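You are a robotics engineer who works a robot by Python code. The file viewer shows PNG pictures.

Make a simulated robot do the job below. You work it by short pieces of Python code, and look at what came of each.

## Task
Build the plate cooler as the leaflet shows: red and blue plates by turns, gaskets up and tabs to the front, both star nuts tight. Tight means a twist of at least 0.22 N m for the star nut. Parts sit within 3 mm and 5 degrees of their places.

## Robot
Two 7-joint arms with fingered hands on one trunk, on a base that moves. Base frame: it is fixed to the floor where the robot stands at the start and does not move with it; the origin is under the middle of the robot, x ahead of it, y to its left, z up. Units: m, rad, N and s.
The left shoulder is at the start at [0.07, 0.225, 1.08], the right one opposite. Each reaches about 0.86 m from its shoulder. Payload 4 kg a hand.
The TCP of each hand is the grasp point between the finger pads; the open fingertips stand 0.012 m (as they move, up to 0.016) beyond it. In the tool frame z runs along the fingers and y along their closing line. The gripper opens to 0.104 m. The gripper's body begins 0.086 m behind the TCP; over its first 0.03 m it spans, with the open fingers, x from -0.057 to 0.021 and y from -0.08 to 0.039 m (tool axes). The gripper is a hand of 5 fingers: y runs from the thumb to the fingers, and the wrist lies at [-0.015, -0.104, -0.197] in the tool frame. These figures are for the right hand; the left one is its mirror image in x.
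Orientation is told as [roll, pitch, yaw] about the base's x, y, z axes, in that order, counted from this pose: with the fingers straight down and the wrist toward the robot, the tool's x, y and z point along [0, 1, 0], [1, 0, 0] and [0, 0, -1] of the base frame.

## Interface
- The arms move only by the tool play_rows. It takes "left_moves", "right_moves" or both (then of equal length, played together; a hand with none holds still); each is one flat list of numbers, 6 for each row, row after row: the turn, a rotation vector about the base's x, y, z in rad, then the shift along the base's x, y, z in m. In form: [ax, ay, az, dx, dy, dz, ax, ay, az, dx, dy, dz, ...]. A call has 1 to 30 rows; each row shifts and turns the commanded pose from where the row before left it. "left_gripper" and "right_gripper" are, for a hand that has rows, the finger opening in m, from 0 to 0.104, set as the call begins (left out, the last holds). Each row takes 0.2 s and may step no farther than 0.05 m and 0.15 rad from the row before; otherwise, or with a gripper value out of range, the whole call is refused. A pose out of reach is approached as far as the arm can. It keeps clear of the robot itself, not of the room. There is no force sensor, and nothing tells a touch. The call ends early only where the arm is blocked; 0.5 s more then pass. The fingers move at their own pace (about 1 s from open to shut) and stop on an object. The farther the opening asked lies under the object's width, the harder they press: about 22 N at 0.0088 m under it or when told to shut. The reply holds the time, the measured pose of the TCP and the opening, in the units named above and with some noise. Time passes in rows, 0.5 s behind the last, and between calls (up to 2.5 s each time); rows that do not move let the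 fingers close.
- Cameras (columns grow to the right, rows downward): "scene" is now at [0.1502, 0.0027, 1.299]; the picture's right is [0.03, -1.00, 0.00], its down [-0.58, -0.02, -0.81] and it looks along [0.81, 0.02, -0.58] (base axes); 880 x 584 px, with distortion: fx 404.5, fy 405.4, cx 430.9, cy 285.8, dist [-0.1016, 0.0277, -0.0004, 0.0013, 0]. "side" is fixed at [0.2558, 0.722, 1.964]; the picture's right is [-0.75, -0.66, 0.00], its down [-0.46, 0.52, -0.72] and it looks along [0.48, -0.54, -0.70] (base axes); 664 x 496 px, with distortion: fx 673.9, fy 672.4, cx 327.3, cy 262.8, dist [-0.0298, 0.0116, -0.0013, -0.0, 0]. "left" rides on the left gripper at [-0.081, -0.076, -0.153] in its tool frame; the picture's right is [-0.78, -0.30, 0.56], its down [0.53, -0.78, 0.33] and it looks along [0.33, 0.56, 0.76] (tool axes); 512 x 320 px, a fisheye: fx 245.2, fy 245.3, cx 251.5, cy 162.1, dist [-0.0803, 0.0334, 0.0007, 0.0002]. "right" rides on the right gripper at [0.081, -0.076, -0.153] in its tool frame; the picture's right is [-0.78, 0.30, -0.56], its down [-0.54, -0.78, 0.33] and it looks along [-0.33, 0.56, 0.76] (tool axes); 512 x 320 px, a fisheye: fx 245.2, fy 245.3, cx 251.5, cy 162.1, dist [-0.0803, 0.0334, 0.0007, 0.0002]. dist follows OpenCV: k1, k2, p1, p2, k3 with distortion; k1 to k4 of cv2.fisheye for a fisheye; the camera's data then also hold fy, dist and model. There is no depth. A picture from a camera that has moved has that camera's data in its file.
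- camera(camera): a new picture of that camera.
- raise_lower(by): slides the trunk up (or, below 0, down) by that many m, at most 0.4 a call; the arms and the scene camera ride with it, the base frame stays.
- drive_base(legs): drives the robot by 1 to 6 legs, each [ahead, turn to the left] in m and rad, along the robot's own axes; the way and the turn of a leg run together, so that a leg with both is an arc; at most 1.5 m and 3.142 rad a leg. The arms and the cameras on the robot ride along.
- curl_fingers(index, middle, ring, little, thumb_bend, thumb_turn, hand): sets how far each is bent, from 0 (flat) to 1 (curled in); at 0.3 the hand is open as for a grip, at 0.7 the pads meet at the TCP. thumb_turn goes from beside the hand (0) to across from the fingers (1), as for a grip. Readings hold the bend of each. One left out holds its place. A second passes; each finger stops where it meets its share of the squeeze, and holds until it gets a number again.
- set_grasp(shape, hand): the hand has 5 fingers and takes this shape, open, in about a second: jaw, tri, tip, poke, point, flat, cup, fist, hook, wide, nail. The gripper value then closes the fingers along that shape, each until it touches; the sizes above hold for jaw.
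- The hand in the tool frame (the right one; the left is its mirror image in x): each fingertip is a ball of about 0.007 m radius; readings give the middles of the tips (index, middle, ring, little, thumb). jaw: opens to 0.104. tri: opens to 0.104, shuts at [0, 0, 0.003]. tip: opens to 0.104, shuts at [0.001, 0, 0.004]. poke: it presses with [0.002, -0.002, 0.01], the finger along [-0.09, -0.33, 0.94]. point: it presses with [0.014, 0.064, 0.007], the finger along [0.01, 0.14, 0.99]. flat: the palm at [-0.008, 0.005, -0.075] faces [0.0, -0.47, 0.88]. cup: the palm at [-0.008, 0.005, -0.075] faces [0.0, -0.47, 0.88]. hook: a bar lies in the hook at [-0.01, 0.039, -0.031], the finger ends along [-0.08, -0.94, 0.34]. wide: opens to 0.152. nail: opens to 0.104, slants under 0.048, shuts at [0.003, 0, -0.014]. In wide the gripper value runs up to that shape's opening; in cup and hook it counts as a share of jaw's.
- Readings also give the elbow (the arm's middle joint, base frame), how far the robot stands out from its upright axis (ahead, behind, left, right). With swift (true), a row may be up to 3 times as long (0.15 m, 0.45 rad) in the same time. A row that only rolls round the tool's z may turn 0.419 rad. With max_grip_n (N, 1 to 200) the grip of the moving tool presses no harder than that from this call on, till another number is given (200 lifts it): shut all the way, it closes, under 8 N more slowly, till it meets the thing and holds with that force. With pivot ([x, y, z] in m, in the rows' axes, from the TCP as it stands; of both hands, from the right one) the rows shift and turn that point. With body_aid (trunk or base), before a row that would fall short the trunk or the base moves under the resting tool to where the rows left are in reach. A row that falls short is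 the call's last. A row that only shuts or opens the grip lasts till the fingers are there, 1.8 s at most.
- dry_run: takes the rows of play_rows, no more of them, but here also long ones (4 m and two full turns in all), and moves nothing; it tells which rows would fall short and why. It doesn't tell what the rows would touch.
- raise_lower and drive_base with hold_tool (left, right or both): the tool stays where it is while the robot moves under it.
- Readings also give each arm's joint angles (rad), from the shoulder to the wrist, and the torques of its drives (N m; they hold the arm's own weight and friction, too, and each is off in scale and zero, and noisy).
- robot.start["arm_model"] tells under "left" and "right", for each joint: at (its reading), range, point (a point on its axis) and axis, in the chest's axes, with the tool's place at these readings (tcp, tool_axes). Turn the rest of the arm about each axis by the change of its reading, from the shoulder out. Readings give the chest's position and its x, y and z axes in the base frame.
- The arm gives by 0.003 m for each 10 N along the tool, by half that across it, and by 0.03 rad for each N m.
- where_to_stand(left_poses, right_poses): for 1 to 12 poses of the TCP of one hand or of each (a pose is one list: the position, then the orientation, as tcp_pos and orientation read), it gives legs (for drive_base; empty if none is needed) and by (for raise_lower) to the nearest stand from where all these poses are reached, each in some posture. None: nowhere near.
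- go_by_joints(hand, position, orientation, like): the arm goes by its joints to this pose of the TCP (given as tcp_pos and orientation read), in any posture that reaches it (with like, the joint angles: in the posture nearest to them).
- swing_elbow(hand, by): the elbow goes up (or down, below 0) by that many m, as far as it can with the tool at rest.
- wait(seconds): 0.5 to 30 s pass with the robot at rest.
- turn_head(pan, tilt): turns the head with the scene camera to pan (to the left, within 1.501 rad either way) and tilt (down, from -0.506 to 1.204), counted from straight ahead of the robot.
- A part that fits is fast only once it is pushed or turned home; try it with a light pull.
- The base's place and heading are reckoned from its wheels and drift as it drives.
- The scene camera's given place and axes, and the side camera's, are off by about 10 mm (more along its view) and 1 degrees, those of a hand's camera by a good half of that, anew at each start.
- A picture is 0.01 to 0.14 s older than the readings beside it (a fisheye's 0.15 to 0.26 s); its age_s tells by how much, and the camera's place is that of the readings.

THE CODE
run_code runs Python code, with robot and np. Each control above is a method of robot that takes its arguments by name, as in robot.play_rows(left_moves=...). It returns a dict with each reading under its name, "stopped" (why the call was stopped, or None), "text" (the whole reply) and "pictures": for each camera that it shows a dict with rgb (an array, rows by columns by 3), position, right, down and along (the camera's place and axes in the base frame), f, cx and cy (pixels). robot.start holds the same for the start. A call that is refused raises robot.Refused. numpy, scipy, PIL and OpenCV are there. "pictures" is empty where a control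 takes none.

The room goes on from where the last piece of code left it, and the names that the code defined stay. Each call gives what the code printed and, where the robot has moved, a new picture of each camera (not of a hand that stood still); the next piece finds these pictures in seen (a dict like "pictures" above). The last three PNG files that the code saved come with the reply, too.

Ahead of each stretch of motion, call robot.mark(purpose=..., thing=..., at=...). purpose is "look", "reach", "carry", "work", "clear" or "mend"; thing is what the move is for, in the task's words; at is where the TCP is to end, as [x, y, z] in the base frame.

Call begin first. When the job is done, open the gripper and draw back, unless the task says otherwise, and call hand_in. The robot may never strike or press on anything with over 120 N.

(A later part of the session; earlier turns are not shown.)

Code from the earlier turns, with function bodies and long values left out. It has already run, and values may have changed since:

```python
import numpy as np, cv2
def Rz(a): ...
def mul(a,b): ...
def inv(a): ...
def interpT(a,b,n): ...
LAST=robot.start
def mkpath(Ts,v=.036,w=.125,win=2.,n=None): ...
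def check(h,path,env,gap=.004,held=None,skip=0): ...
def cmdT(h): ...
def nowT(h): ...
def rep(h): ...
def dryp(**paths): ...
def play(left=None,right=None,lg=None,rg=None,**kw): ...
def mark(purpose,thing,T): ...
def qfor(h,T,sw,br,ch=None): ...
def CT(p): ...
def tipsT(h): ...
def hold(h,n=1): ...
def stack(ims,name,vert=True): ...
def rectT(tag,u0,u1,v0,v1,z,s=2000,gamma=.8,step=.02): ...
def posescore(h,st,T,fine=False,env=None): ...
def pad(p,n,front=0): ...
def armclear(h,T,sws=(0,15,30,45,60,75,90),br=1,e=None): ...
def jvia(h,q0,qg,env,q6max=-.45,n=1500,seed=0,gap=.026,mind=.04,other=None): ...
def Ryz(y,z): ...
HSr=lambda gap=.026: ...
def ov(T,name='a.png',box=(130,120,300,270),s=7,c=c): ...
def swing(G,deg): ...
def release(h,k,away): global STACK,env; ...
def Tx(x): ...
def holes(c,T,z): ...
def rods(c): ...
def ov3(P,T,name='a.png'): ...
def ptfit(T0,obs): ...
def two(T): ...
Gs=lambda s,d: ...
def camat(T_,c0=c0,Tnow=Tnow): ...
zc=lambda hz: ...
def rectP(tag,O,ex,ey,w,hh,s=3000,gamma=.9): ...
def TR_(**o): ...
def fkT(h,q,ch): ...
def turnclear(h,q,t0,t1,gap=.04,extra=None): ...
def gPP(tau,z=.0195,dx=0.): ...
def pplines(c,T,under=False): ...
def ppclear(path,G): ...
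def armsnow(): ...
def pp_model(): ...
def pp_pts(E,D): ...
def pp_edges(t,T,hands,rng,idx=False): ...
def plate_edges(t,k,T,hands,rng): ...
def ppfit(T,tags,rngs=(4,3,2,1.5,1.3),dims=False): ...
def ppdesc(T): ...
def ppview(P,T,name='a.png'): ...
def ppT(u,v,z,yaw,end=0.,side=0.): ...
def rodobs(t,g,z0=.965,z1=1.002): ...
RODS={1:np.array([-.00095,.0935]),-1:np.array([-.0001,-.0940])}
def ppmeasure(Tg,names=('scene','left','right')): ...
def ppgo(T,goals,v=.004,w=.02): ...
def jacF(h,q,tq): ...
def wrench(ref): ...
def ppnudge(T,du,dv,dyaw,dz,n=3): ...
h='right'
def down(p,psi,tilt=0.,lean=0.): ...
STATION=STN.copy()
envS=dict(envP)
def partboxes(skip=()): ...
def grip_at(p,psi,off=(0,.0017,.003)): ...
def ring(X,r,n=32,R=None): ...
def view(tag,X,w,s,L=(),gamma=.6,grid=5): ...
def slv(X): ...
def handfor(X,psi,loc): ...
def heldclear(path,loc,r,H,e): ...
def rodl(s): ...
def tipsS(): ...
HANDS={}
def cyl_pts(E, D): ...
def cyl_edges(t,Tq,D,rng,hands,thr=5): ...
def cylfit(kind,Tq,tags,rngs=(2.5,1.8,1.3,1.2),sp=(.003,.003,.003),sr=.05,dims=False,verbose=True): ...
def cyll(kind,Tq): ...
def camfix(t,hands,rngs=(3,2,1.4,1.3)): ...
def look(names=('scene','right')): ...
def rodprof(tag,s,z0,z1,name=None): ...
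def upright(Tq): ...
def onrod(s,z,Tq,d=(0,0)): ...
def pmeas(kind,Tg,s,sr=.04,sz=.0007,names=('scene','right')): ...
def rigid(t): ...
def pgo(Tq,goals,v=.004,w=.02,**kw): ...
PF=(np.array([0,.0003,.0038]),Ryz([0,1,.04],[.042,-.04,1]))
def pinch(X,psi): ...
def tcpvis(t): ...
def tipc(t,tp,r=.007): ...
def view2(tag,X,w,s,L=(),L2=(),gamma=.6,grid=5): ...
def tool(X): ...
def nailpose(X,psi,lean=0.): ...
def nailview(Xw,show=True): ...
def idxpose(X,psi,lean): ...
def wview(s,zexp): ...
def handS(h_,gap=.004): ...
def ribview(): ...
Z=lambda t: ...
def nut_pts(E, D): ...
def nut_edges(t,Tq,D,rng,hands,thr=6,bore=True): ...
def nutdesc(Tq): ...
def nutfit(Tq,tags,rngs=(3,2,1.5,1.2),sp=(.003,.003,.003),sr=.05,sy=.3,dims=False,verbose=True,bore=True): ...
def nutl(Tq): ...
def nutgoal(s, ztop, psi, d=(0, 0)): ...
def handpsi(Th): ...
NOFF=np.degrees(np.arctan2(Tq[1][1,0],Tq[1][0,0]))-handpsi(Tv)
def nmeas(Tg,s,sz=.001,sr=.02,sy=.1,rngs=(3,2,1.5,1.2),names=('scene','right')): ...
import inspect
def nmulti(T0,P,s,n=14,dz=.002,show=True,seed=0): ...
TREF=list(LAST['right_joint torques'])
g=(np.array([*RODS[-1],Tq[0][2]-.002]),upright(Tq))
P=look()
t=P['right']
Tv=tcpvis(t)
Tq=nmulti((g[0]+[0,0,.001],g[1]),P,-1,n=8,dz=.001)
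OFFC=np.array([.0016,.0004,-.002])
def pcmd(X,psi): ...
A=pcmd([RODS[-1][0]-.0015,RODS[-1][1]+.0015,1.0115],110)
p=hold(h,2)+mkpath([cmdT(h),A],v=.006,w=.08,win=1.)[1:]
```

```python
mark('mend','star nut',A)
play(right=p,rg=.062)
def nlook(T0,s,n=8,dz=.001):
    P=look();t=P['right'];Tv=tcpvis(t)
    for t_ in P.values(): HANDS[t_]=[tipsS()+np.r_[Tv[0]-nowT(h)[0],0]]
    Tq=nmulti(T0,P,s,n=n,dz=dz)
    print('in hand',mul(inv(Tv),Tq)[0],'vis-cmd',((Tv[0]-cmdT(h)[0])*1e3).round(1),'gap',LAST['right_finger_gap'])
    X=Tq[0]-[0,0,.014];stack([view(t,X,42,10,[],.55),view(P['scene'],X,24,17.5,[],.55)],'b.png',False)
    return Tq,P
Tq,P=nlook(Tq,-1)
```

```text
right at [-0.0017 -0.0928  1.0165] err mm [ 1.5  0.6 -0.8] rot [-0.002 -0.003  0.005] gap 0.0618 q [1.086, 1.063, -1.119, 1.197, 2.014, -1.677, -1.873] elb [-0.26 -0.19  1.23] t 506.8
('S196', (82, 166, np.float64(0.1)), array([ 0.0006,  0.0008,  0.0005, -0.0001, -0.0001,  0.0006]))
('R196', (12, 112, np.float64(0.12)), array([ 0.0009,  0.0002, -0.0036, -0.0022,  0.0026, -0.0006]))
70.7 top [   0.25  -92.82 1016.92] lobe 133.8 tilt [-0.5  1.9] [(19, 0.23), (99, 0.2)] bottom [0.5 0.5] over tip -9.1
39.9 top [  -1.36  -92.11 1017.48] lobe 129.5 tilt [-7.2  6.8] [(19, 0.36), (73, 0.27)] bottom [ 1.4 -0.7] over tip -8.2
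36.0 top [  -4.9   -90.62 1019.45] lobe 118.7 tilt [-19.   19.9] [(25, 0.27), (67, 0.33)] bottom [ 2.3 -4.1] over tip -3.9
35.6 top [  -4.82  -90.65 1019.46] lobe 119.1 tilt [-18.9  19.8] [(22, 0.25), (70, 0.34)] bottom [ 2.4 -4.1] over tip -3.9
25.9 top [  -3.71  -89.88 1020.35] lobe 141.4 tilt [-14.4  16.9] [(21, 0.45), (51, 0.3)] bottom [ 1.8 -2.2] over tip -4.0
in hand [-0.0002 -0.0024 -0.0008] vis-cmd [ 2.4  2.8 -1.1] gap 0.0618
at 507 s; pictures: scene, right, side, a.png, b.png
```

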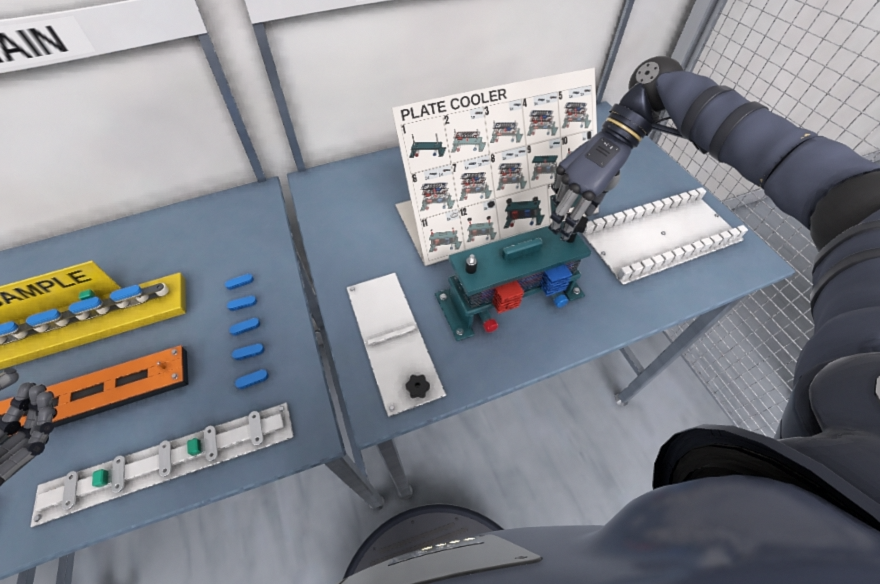

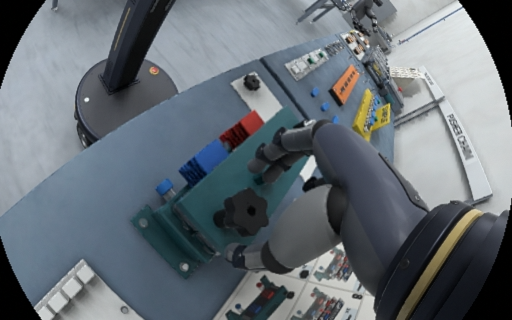

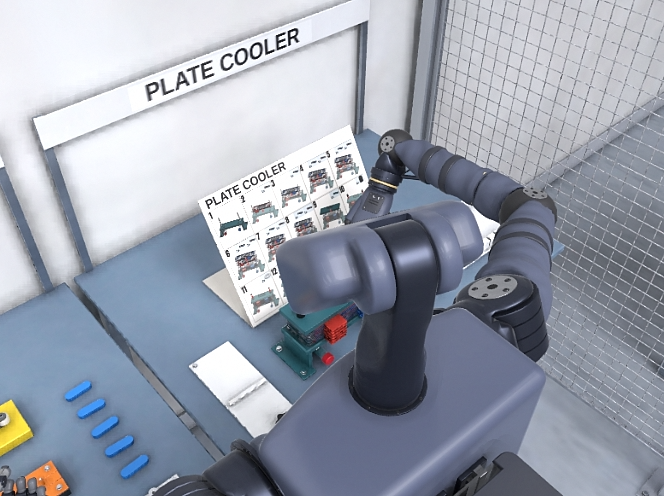

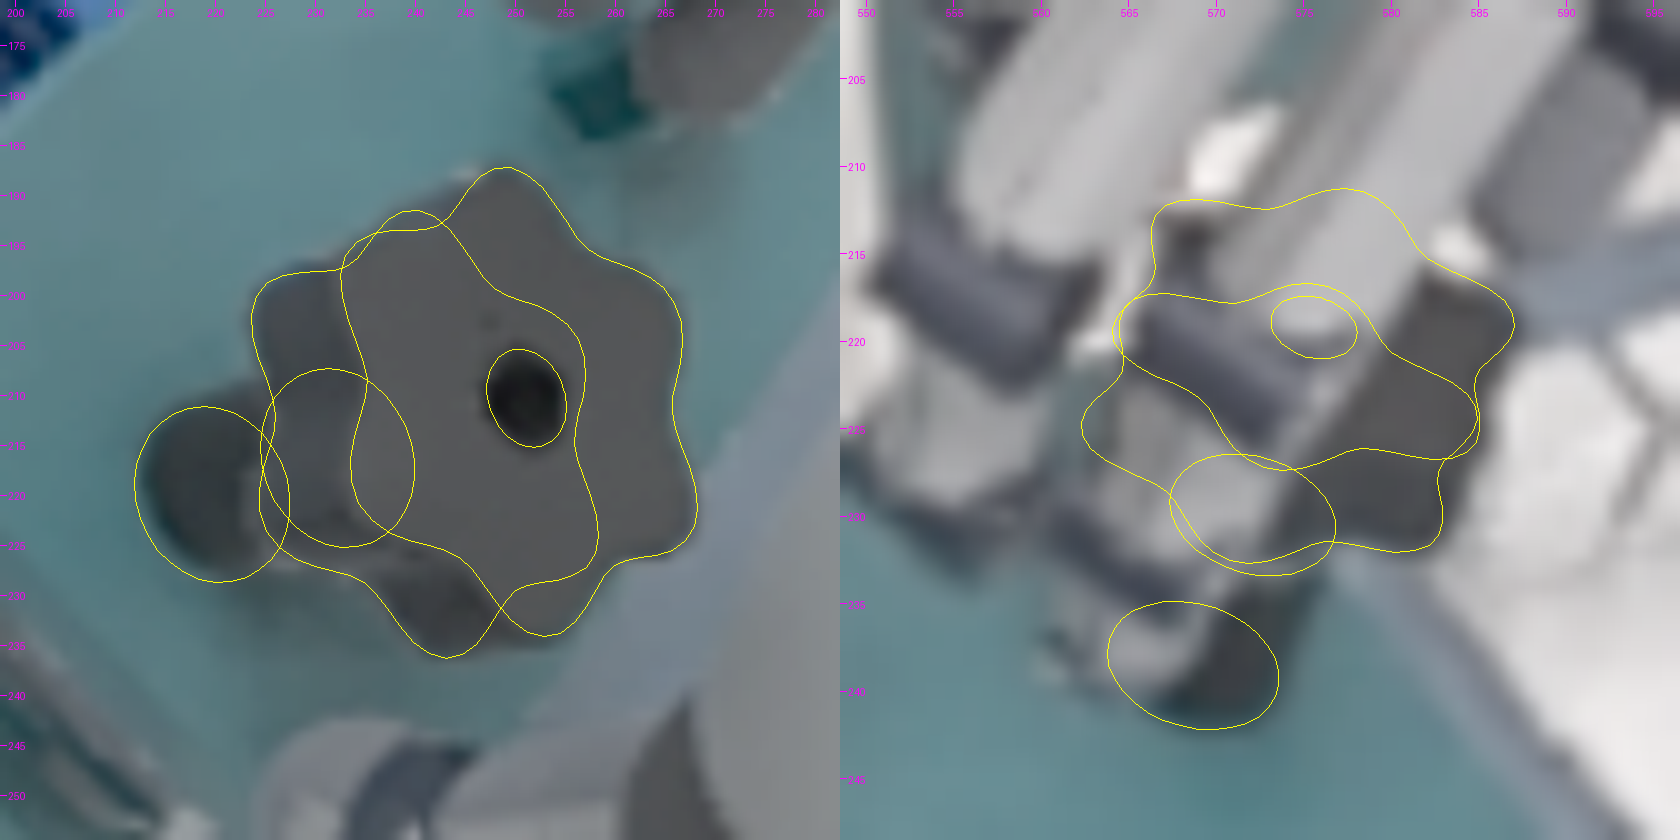

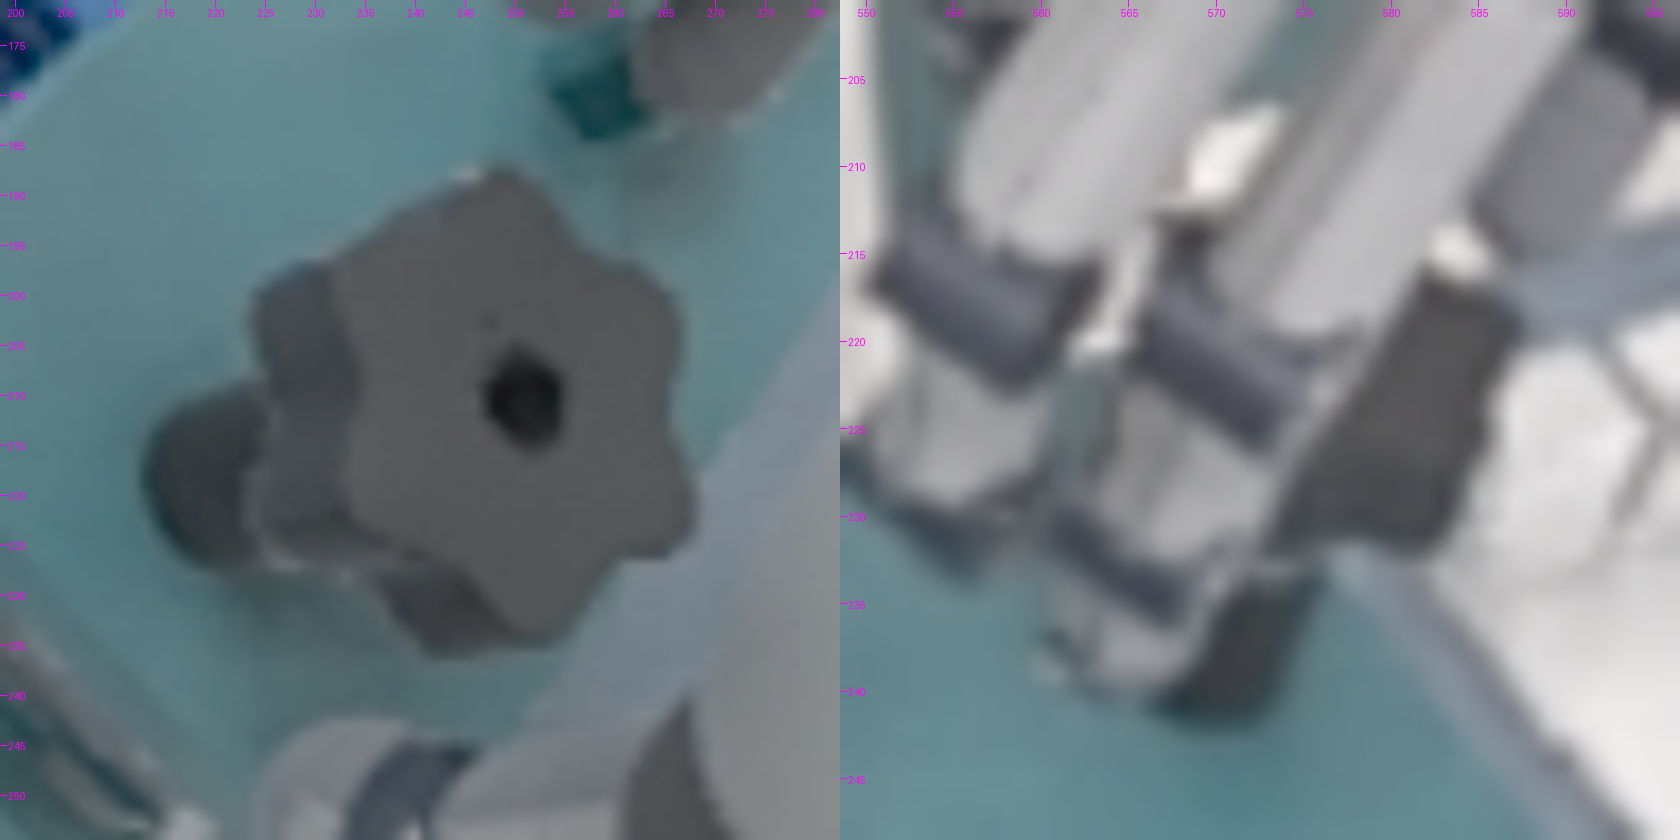

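```python
OFFC=np.array([.0016,.0008,-.0012])
def ncmd(s,z,psi): # tips' level z, tool straight down on the rod's axis
    return down(np.array([*RODS[s],z+.0035])-OFFC,psi)
def ease(n):
    v=np.ones(n);v[0]=v[-1]=.45
    if n>5: v[1]=v[-2]=.85
    return np.r_[0,np.cumsum(v)/v.sum()]
def arc(s,z0,z1,a,b,w=.14):
    n=2
    while np.diff(ease(n)).max()*np.radians(abs(b-a))>w: n+=1
    return [ncmd(s,z0+(z1-z0)*f,a+(b-a)*f) for f in ease(n)]
A=ncmd(-1,1.0098,104)
p0=mkpath([cmdT(h),A],v=.003,w=.06,win=1.)
p1=arc(-1,1.0098,1.0088,104,-56)
print(len(p0),len(p1),dryp(right=p0+p1[1:]))
print(check(h,p0+p1[1:],envS,gap=.01))
```

```text
5 23 every row is in reach
((np.float64(0.0005), 'rodR', 17), (9, None, 0))
at 507 s; pictures: scene, side
```

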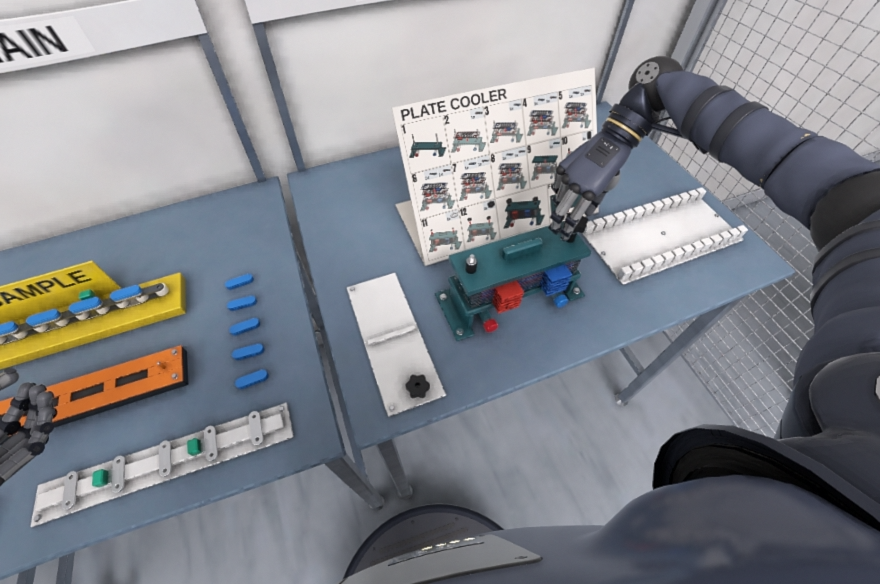

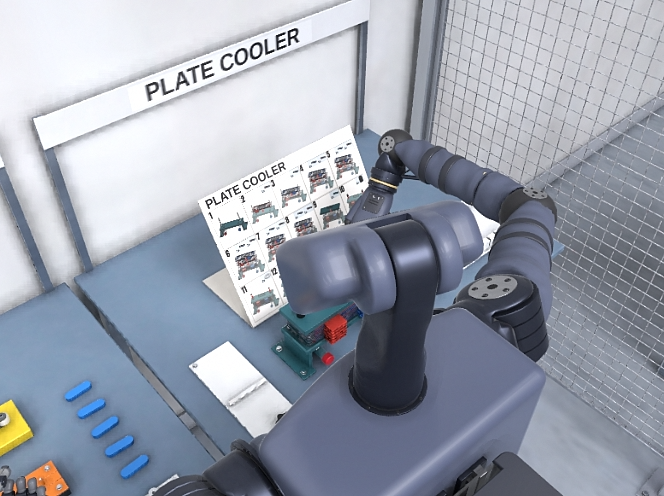

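```python
print(check(h,p0+p1[1:],envS,gap=.03),check(h,p0+p1[1:],envS,gap=.062))
mark('reach','star nut',A)
play(right=p0,rg=.048,max_grip_n=8)
play(right=hold(h,3),rg=0,max_grip_n=8)
TREF=list(LAST['right_joint torques'])
print(np.array(LAST['right_fingertips'])[[0,1,4]])
Tq,P=nlook((np.array([*RODS[-1],1.0169]),Rz(np.radians(134))),-1,n=5)
```

```text
((np.float64(0.0085), 'rodR', 16), (9, None, 0)) ((np.float64(0.0227), 'handle', 5), (9, None, 0))
right at [ 0.0004 -0.0941  1.0133] err mm [ 2.1  0.7 -1.2] rot [-0.006 -0.    -0.003] gap 0.048 q [1.084, 1.075, -1.122, 1.232, 1.986, -1.621, -1.744] elb [-0.27 -0.19  1.23] t 508.0
right at [ 0.0005 -0.0939  1.0128] err mm [ 2.2  0.9 -1.7] rot [-0.006 -0.    -0.001] gap 0.0302 q [1.082, 1.075, -1.122, 1.23, 1.986, -1.621, -1.745] elb [-0.27 -0.19  1.23] t 509.9
[[ 0.0091  0.0209  0.0042]
 [-0.0091  0.0209  0.004 ]
 [-0.0001 -0.0242  0.0028]]
('S197', (80, 174, np.float64(0.11)), array([ 0.001 ,  0.0009,  0.001 , -0.0004, -0.0006,  0.0009]))
('R197', (10, 128, np.float64(0.15)), array([-0.0014, -0.0004,  0.0011, -0.0002, -0.0013, -0.0022]))
76.8 top [   0.23  -93.92 1016.38] lobe 133.3 tilt [-0.6  1.3] [(27, 0.12), (90, 0.2)] bottom [ 0.5 -0.4] over tip -9.6
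76.7 top [   0.19  -93.98 1016.43] lobe 133.3 tilt [-0.8  0.9] [(28, 0.15), (92, 0.2)] bottom [ 0.6 -0.3] over tip -9.6
76.0 top [   0.25  -93.9  1016.37] lobe 133.4 tilt [-0.7  1.2] [(27, 0.11), (91, 0.21)] bottom [ 0.6 -0.3] over tip -9.6
74.5 top [   0.22  -93.91 1016.37] lobe 133.3 tilt [-0.8  1.3] [(26, 0.12), (91, 0.21)] bottom [ 0.6 -0.4] over tip -9.6
73.2 top [   0.2   -93.94 1016.41] lobe 133.3 tilt [-0.7  1.2] [(27, 0.15), (91, 0.21)] bottom [ 0.6 -0.4] over tip -9.6
in hand [ 0.0012 -0.0011 -0.005 ] vis-cmd [ 2.8  2.2 -3.1] gap 0.0302
at 510 s; pictures: scene, right, side, a.png, b.png
```

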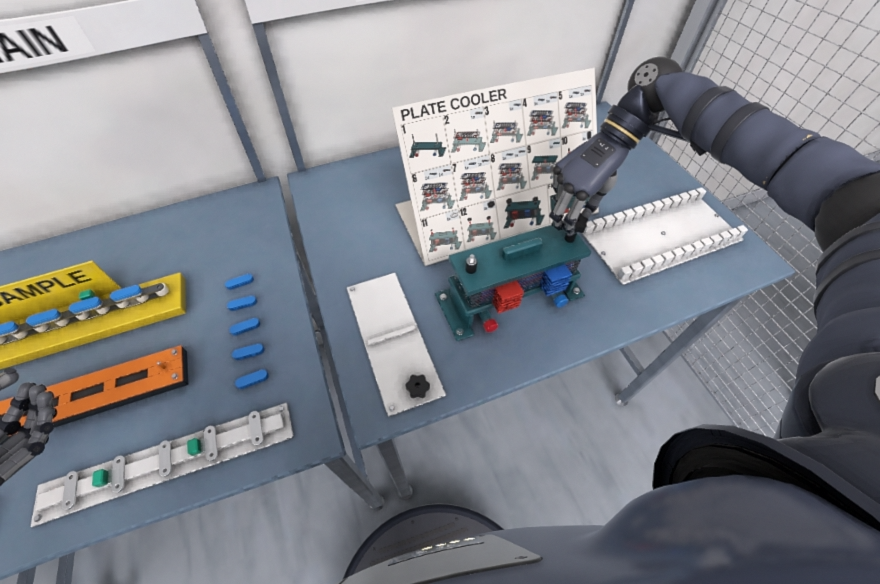

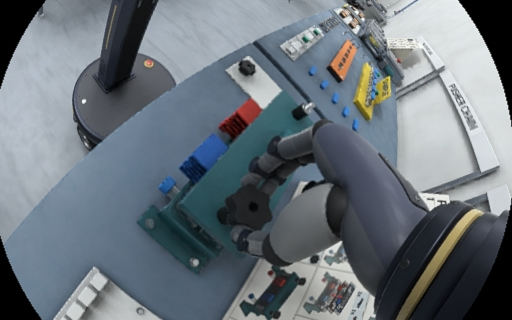

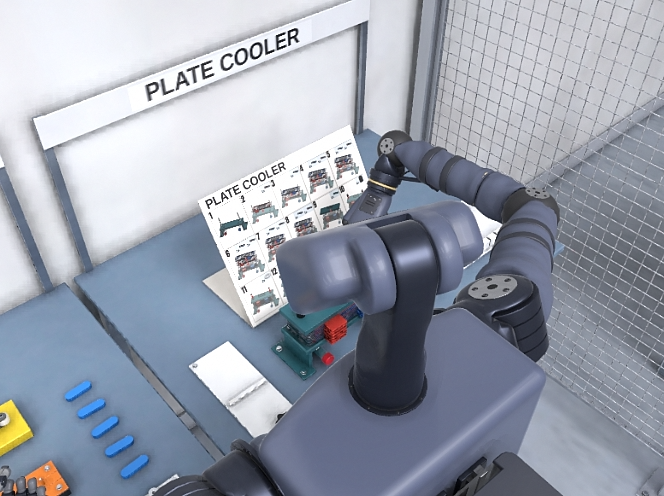

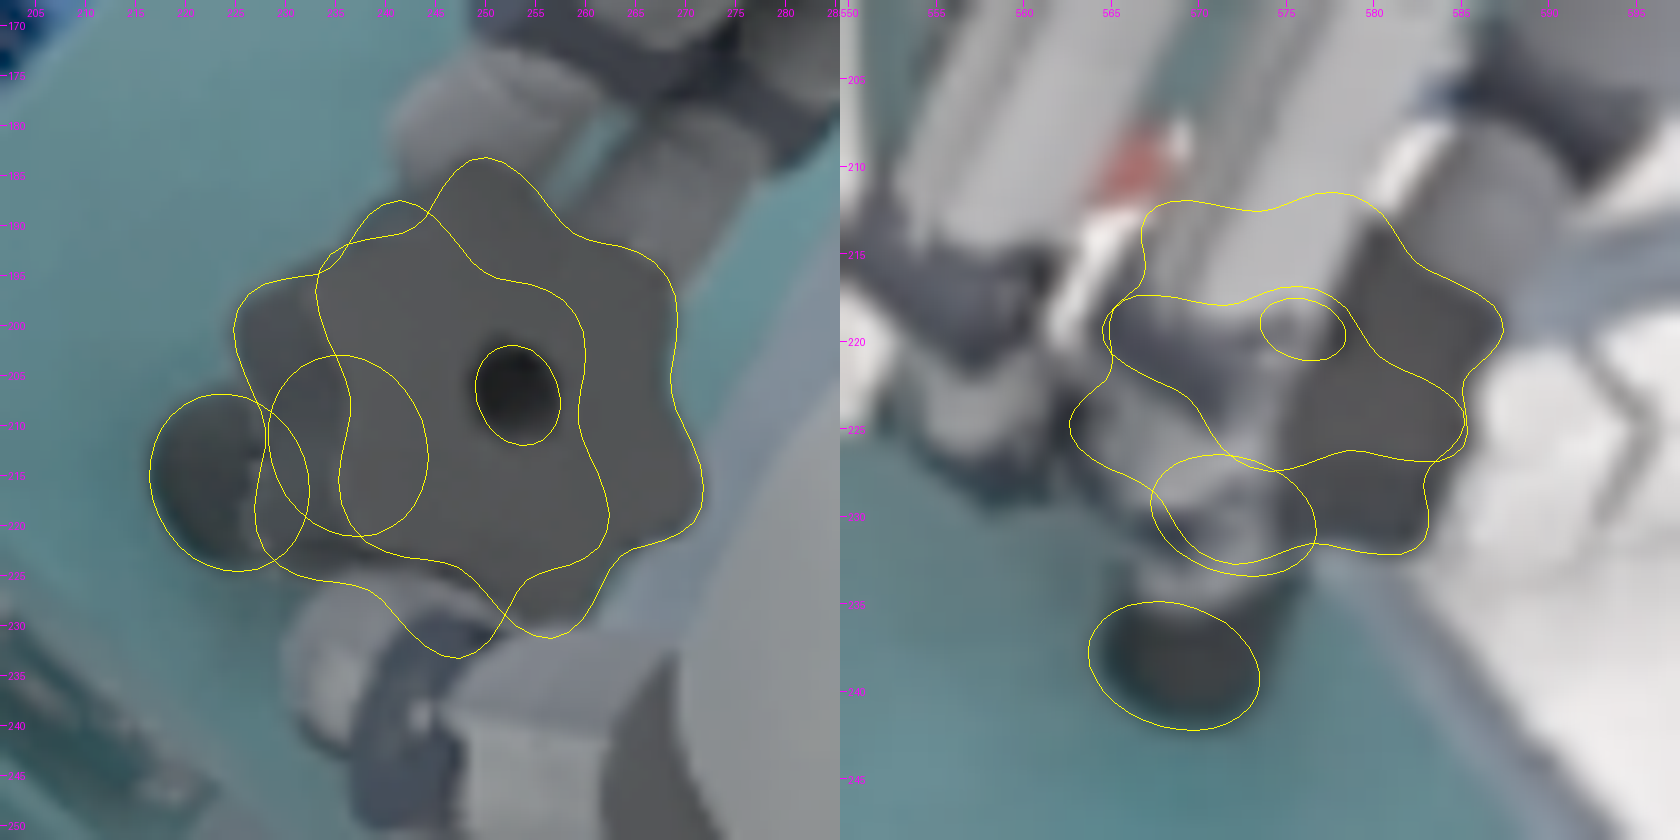

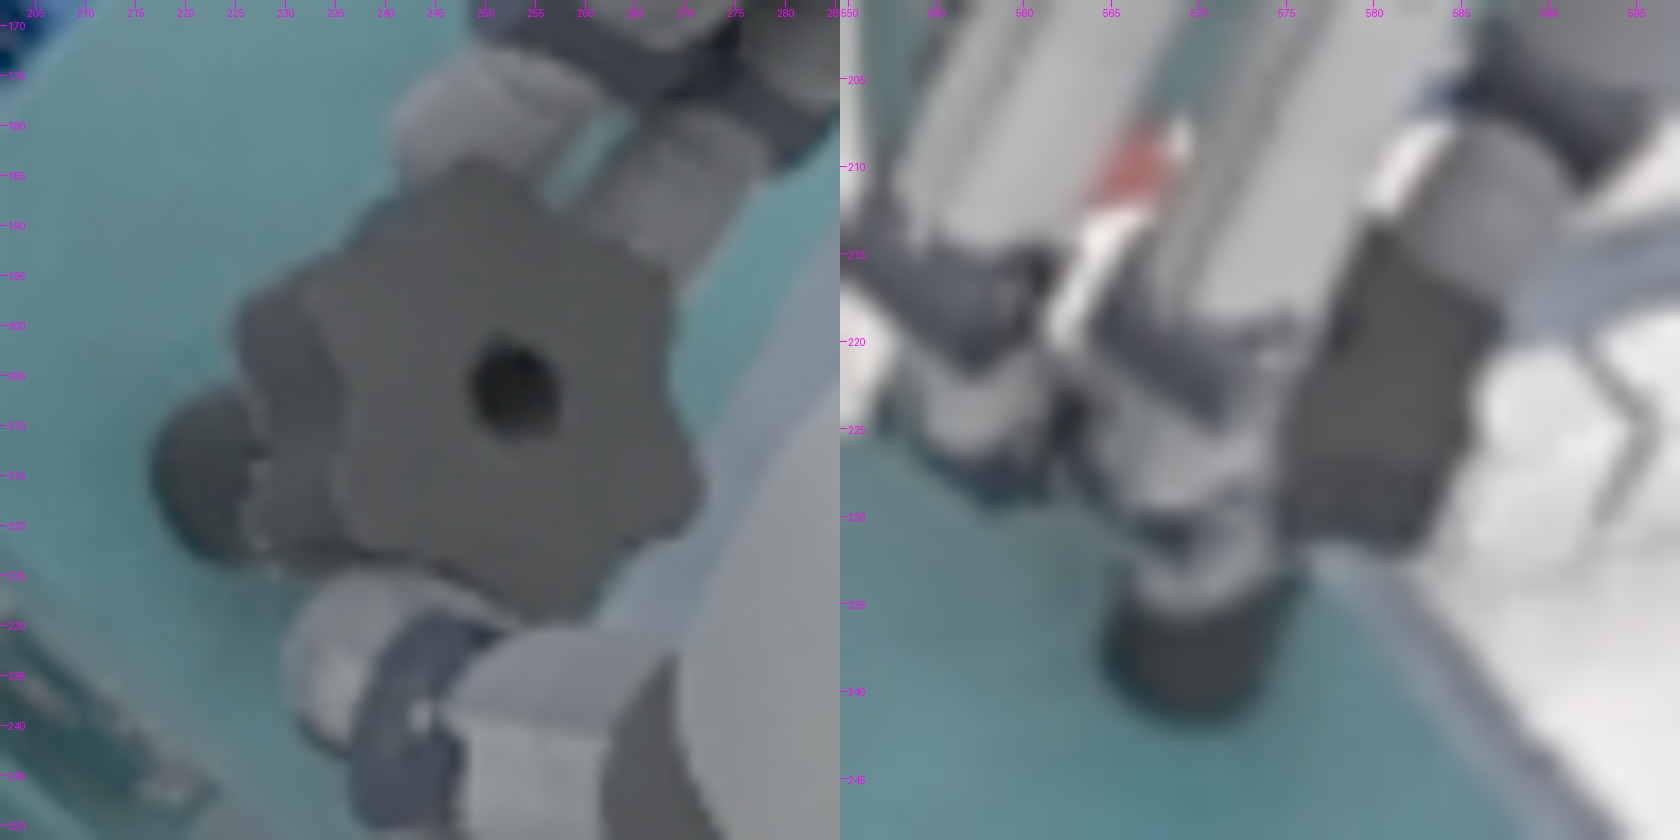

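```python
mark('work','star nut',p1[-1])
play(right=p1)
print(np.array(LAST['right_fingertips'])[[0,1,4]],LAST['right_joint torques'])
Tq,P=nlook((np.array([*RODS[-1],1.0160]),Rz(np.radians(133.3-160))),-1,n=6)
```

```text
right at [-0.     -0.0957  1.0125] err mm [ 1.7 -0.9 -1. ] rot [ 0.002 -0.001  0.003] gap 0.0285 q [1.002, 1.211, -1.213, 2.025, 0.681, -1.6, 1.742] elb [-0.31 -0.21  1.24] t 514.6
[[ 0.0082  0.021   0.0039]
 [-0.0077  0.0223  0.0036]
 [ 0.0005 -0.0231  0.0026]] [6.62, 2.51, 7.75, 2.86, -0.12, 0.71, 0.1]
('S198', (78, 177, np.float64(0.1)), array([ 0.0003,  0.0008,  0.0004, -0.    , -0.0001,  0.0004]))
('R198', (42, 113, np.float64(0.11)), array([ 0.001 , -0.0011,  0.0442, -0.0063,  0.0019, -0.0002]))
59.1 top [  -0.62  -94.29 1016.72] lobe -19.7 tilt [-3.3 -1.9] [(26, 0.3), (86, 0.22)] bottom [0.7 0.4] over tip -9.2
53.0 top [  -0.66  -94.27 1016.64] lobe -19.6 tilt [-3.5 -1.4] [(26, 0.35), (85, 0.24)] bottom [0.8 0.3] over tip -9.3
51.9 top [  -0.68  -94.27 1016.67] lobe -19.5 tilt [-3.8 -1.5] [(26, 0.32), (84, 0.25)] bottom [0.8 0.3] over tip -9.3
49.9 top [  -0.65  -94.29 1016.62] lobe -19.6 tilt [-3.4 -1.4] [(26, 0.3), (85, 0.27)] bottom [0.7 0.2] over tip -9.3
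48.7 top [  -0.65  -94.3  1016.63] lobe -19.7 tilt [-3.5 -1.6] [(26, 0.38), (85, 0.26)] bottom [0.8 0.3] over tip -9.3
in hand [-0.0002 -0.0002 -0.004 ] vis-cmd [ 1.3  0.5 -0.8] gap 0.0285
at 515 s; pictures: scene, right, side, a.png, b.png
```

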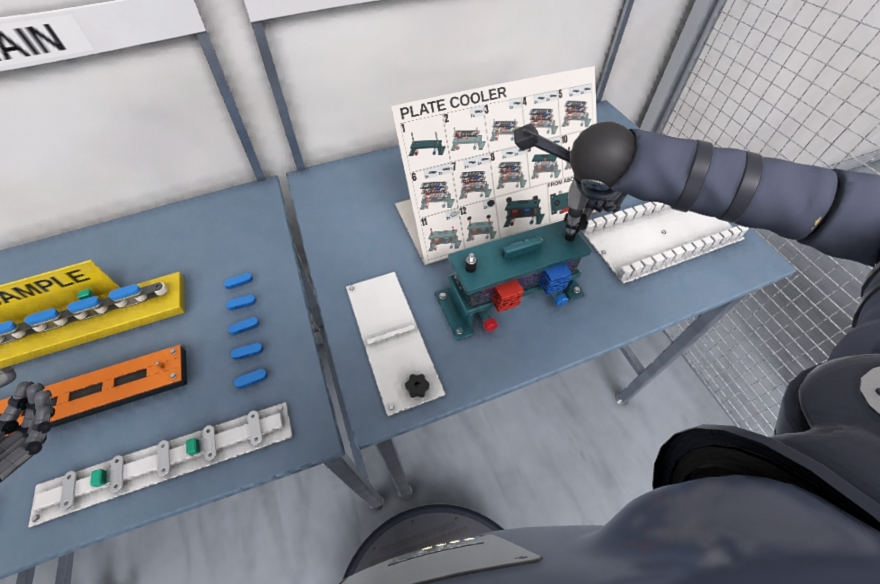

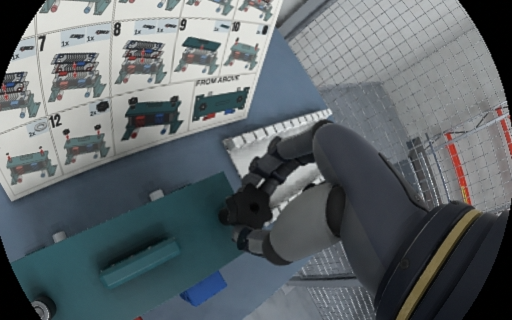

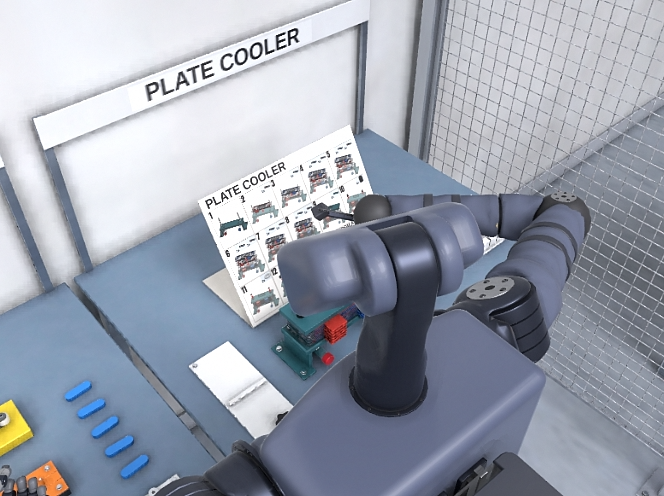

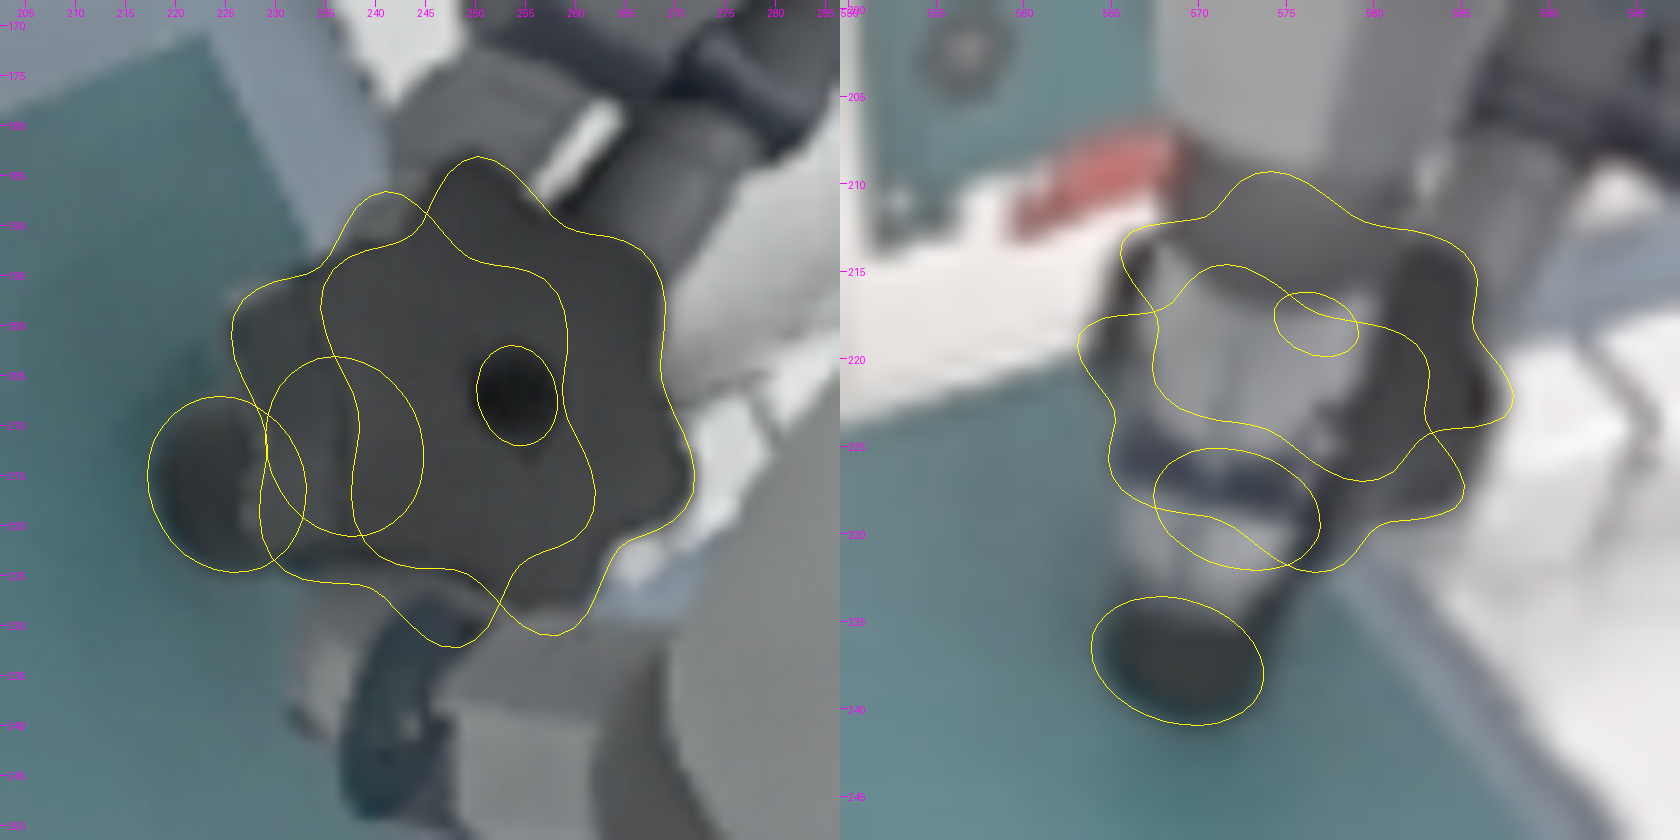

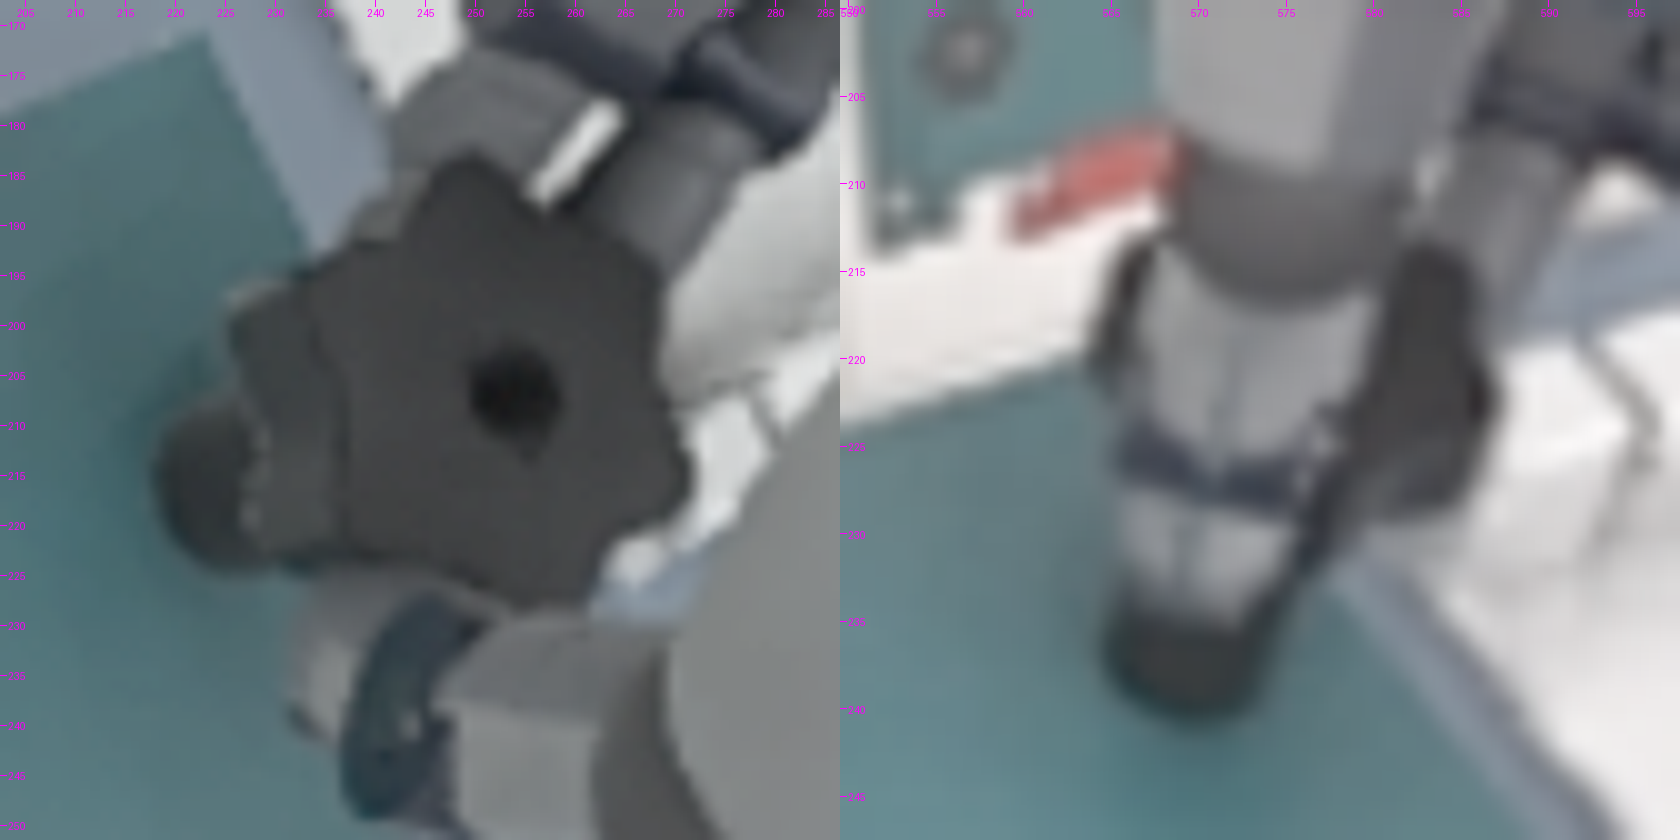

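```python
am=robot.start['arm_model']['right']
print([(j['range']) for j in (am['joints'] if 'joints' in am else am)] if True else '')
pb=arc(-1,1.0088,1.0088,-56,126,w=.3)
print(len(pb),dryp(right=pb))
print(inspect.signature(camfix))
t=P['right']
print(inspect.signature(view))
```

```text
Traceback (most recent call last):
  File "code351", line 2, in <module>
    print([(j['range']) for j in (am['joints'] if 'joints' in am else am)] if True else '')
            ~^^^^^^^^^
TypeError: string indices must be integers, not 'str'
at 515 s; pictures: none, as the robot has not moved
```

```python
print({k:(v if k in('range','at') else '...') for k,v in am.items()})
pb=arc(-1,1.0088,1.0088,-56,126,w=.3)
print(len(pb),dryp(right=pb))
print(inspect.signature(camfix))
t=P['right']
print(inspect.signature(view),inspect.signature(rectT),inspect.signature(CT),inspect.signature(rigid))
```

```text
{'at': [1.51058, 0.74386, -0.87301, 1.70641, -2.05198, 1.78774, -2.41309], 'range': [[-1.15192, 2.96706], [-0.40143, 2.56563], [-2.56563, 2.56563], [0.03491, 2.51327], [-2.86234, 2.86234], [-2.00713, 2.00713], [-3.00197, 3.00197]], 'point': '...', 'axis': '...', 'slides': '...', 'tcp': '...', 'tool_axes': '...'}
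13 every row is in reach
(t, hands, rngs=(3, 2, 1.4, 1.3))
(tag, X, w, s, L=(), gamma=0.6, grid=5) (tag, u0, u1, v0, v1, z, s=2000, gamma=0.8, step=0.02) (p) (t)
at 515 s; pictures: scene, side
```

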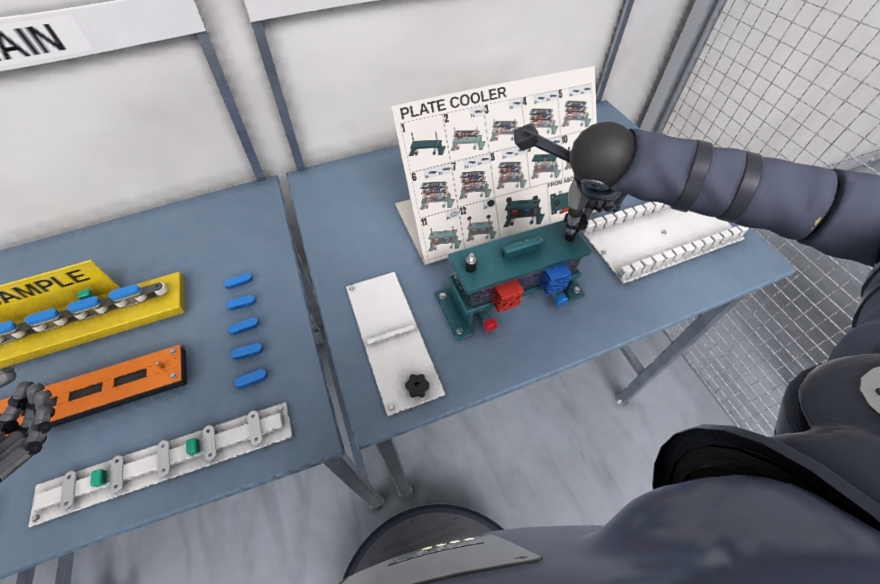

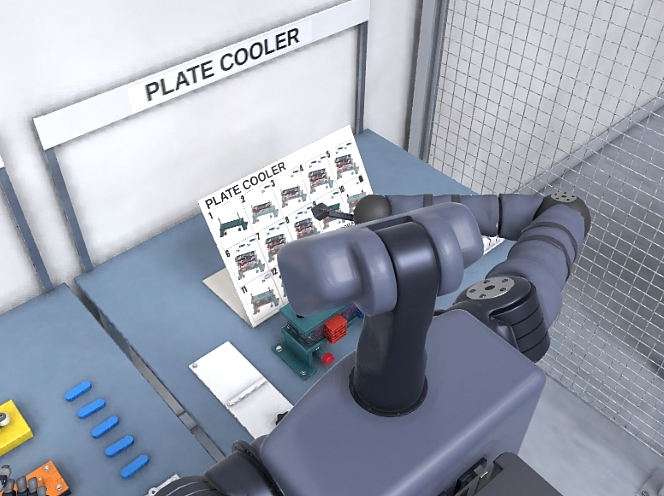

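```python
Tq,P=nlook(Tq,-1,n=4)
pa=arc(-1,1.0088,1.0085,-56,-116)
pb=arc(-1,1.0085,1.0085,-116,128,w=.3)
print(len(pa),len(pb),dryp(right=pa+pb[1:]))
for ps in (128,104,0,-56,-90,-116):
    try: print(ps,posescore(h,STATION,ncmd(-1,1.0085,ps)))
    except Exception as e: print(e)
```

```text
('S199', (78, 177, np.float64(0.11)), array([ 0.0003,  0.0007,  0.0005, -0.0001, -0.0002,  0.0004]))
('R199', (42, 113, np.float64(0.1)), array([ 0.001 , -0.0012,  0.0441, -0.0063,  0.0019, -0.0002]))
61.5 top [  -0.68  -94.35 1016.62] lobe -19.6 tilt [-3.3 -2.2] [(26, 0.25), (86, 0.22)] bottom [0.6 0.5] over tip -9.3
56.9 top [  -0.39  -94.26 1016.59] lobe -20.8 tilt [-1.8 -1.7] [(26, 0.25), (81, 0.23)] bottom [0.4 0.4] over tip -9.4
56.5 top [  -0.7   -94.3  1016.67] lobe -19.6 tilt [-3.5 -1.9] [(26, 0.24), (86, 0.25)] bottom [0.7 0.4] over tip -9.3
55.1 top [  -0.23  -94.24 1016.5 ] lobe -21.7 tilt [-1.4 -1. ] [(26, 0.2), (85, 0.27)] bottom [0.4 0.1] over tip -9.5
in hand [-0.0003 -0.0001 -0.0039] vis-cmd [ 1.3  0.5 -0.8] gap 0.0285
10 17 every row is in reach
128 [[-0.428  -0.349  -0.2612 -0.1681 -0.0727  0.0229  0.1166  0.2067  0.2915  0.3694]
 [-0.4282 -0.3492 -0.2613 -0.1683 -0.0728  0.0227  0.1164  0.2065  0.2913  0.3692]]
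104 [[-0.2595 -0.1647 -0.064   0.0397  0.144   0.247   0.3467  0.4413  0.5288  0.5781]
 [-0.2597 -0.1649 -0.0642  0.0395  0.1438  0.2468  0.3466  0.4412  0.5287  0.494 ]]
0 [[ 0.0137 -0.1111 -0.0514  0.0586  0.1635  0.2652  0.3662  0.4698  0.5213  0.2317]
 [ 0.3471  0.4314  0.5213  0.5213  0.5213  0.5213  0.5213  0.5213  0.5213  0.2317]]
-56 [[-0.0681 -0.2038 -0.2165 -0.0803  0.0497  0.1704  0.28    0.3779  0.4641  0.4846]
 [ 0.1257  0.1039  0.1029  0.1228  0.1626  0.2205  0.2942  0.3813  0.4795  0.4846]]
-90 [[-0.1245 -0.1817 -0.2122 -0.2135 -0.1854 -0.1303 -0.0524  0.0435  0.1535  0.274 ]
 [-0.1247 -0.1819 -0.2124 -0.2137 -0.1855 -0.1305 -0.0526  0.0433  0.1533  0.2738]]
-116 [[-0.3195 -0.3769 -0.4039 -0.397  -0.3572 -0.2892 -0.1994 -0.0938  0.0227  0.1466]
 [-0.3197 -0.3771 -0.4041 -0.3972 -0.3574 -0.2893 -0.1995 -0.094   0.0225  0.1464]]
at 515 s; pictures: scene, side, a.png, b.png
```

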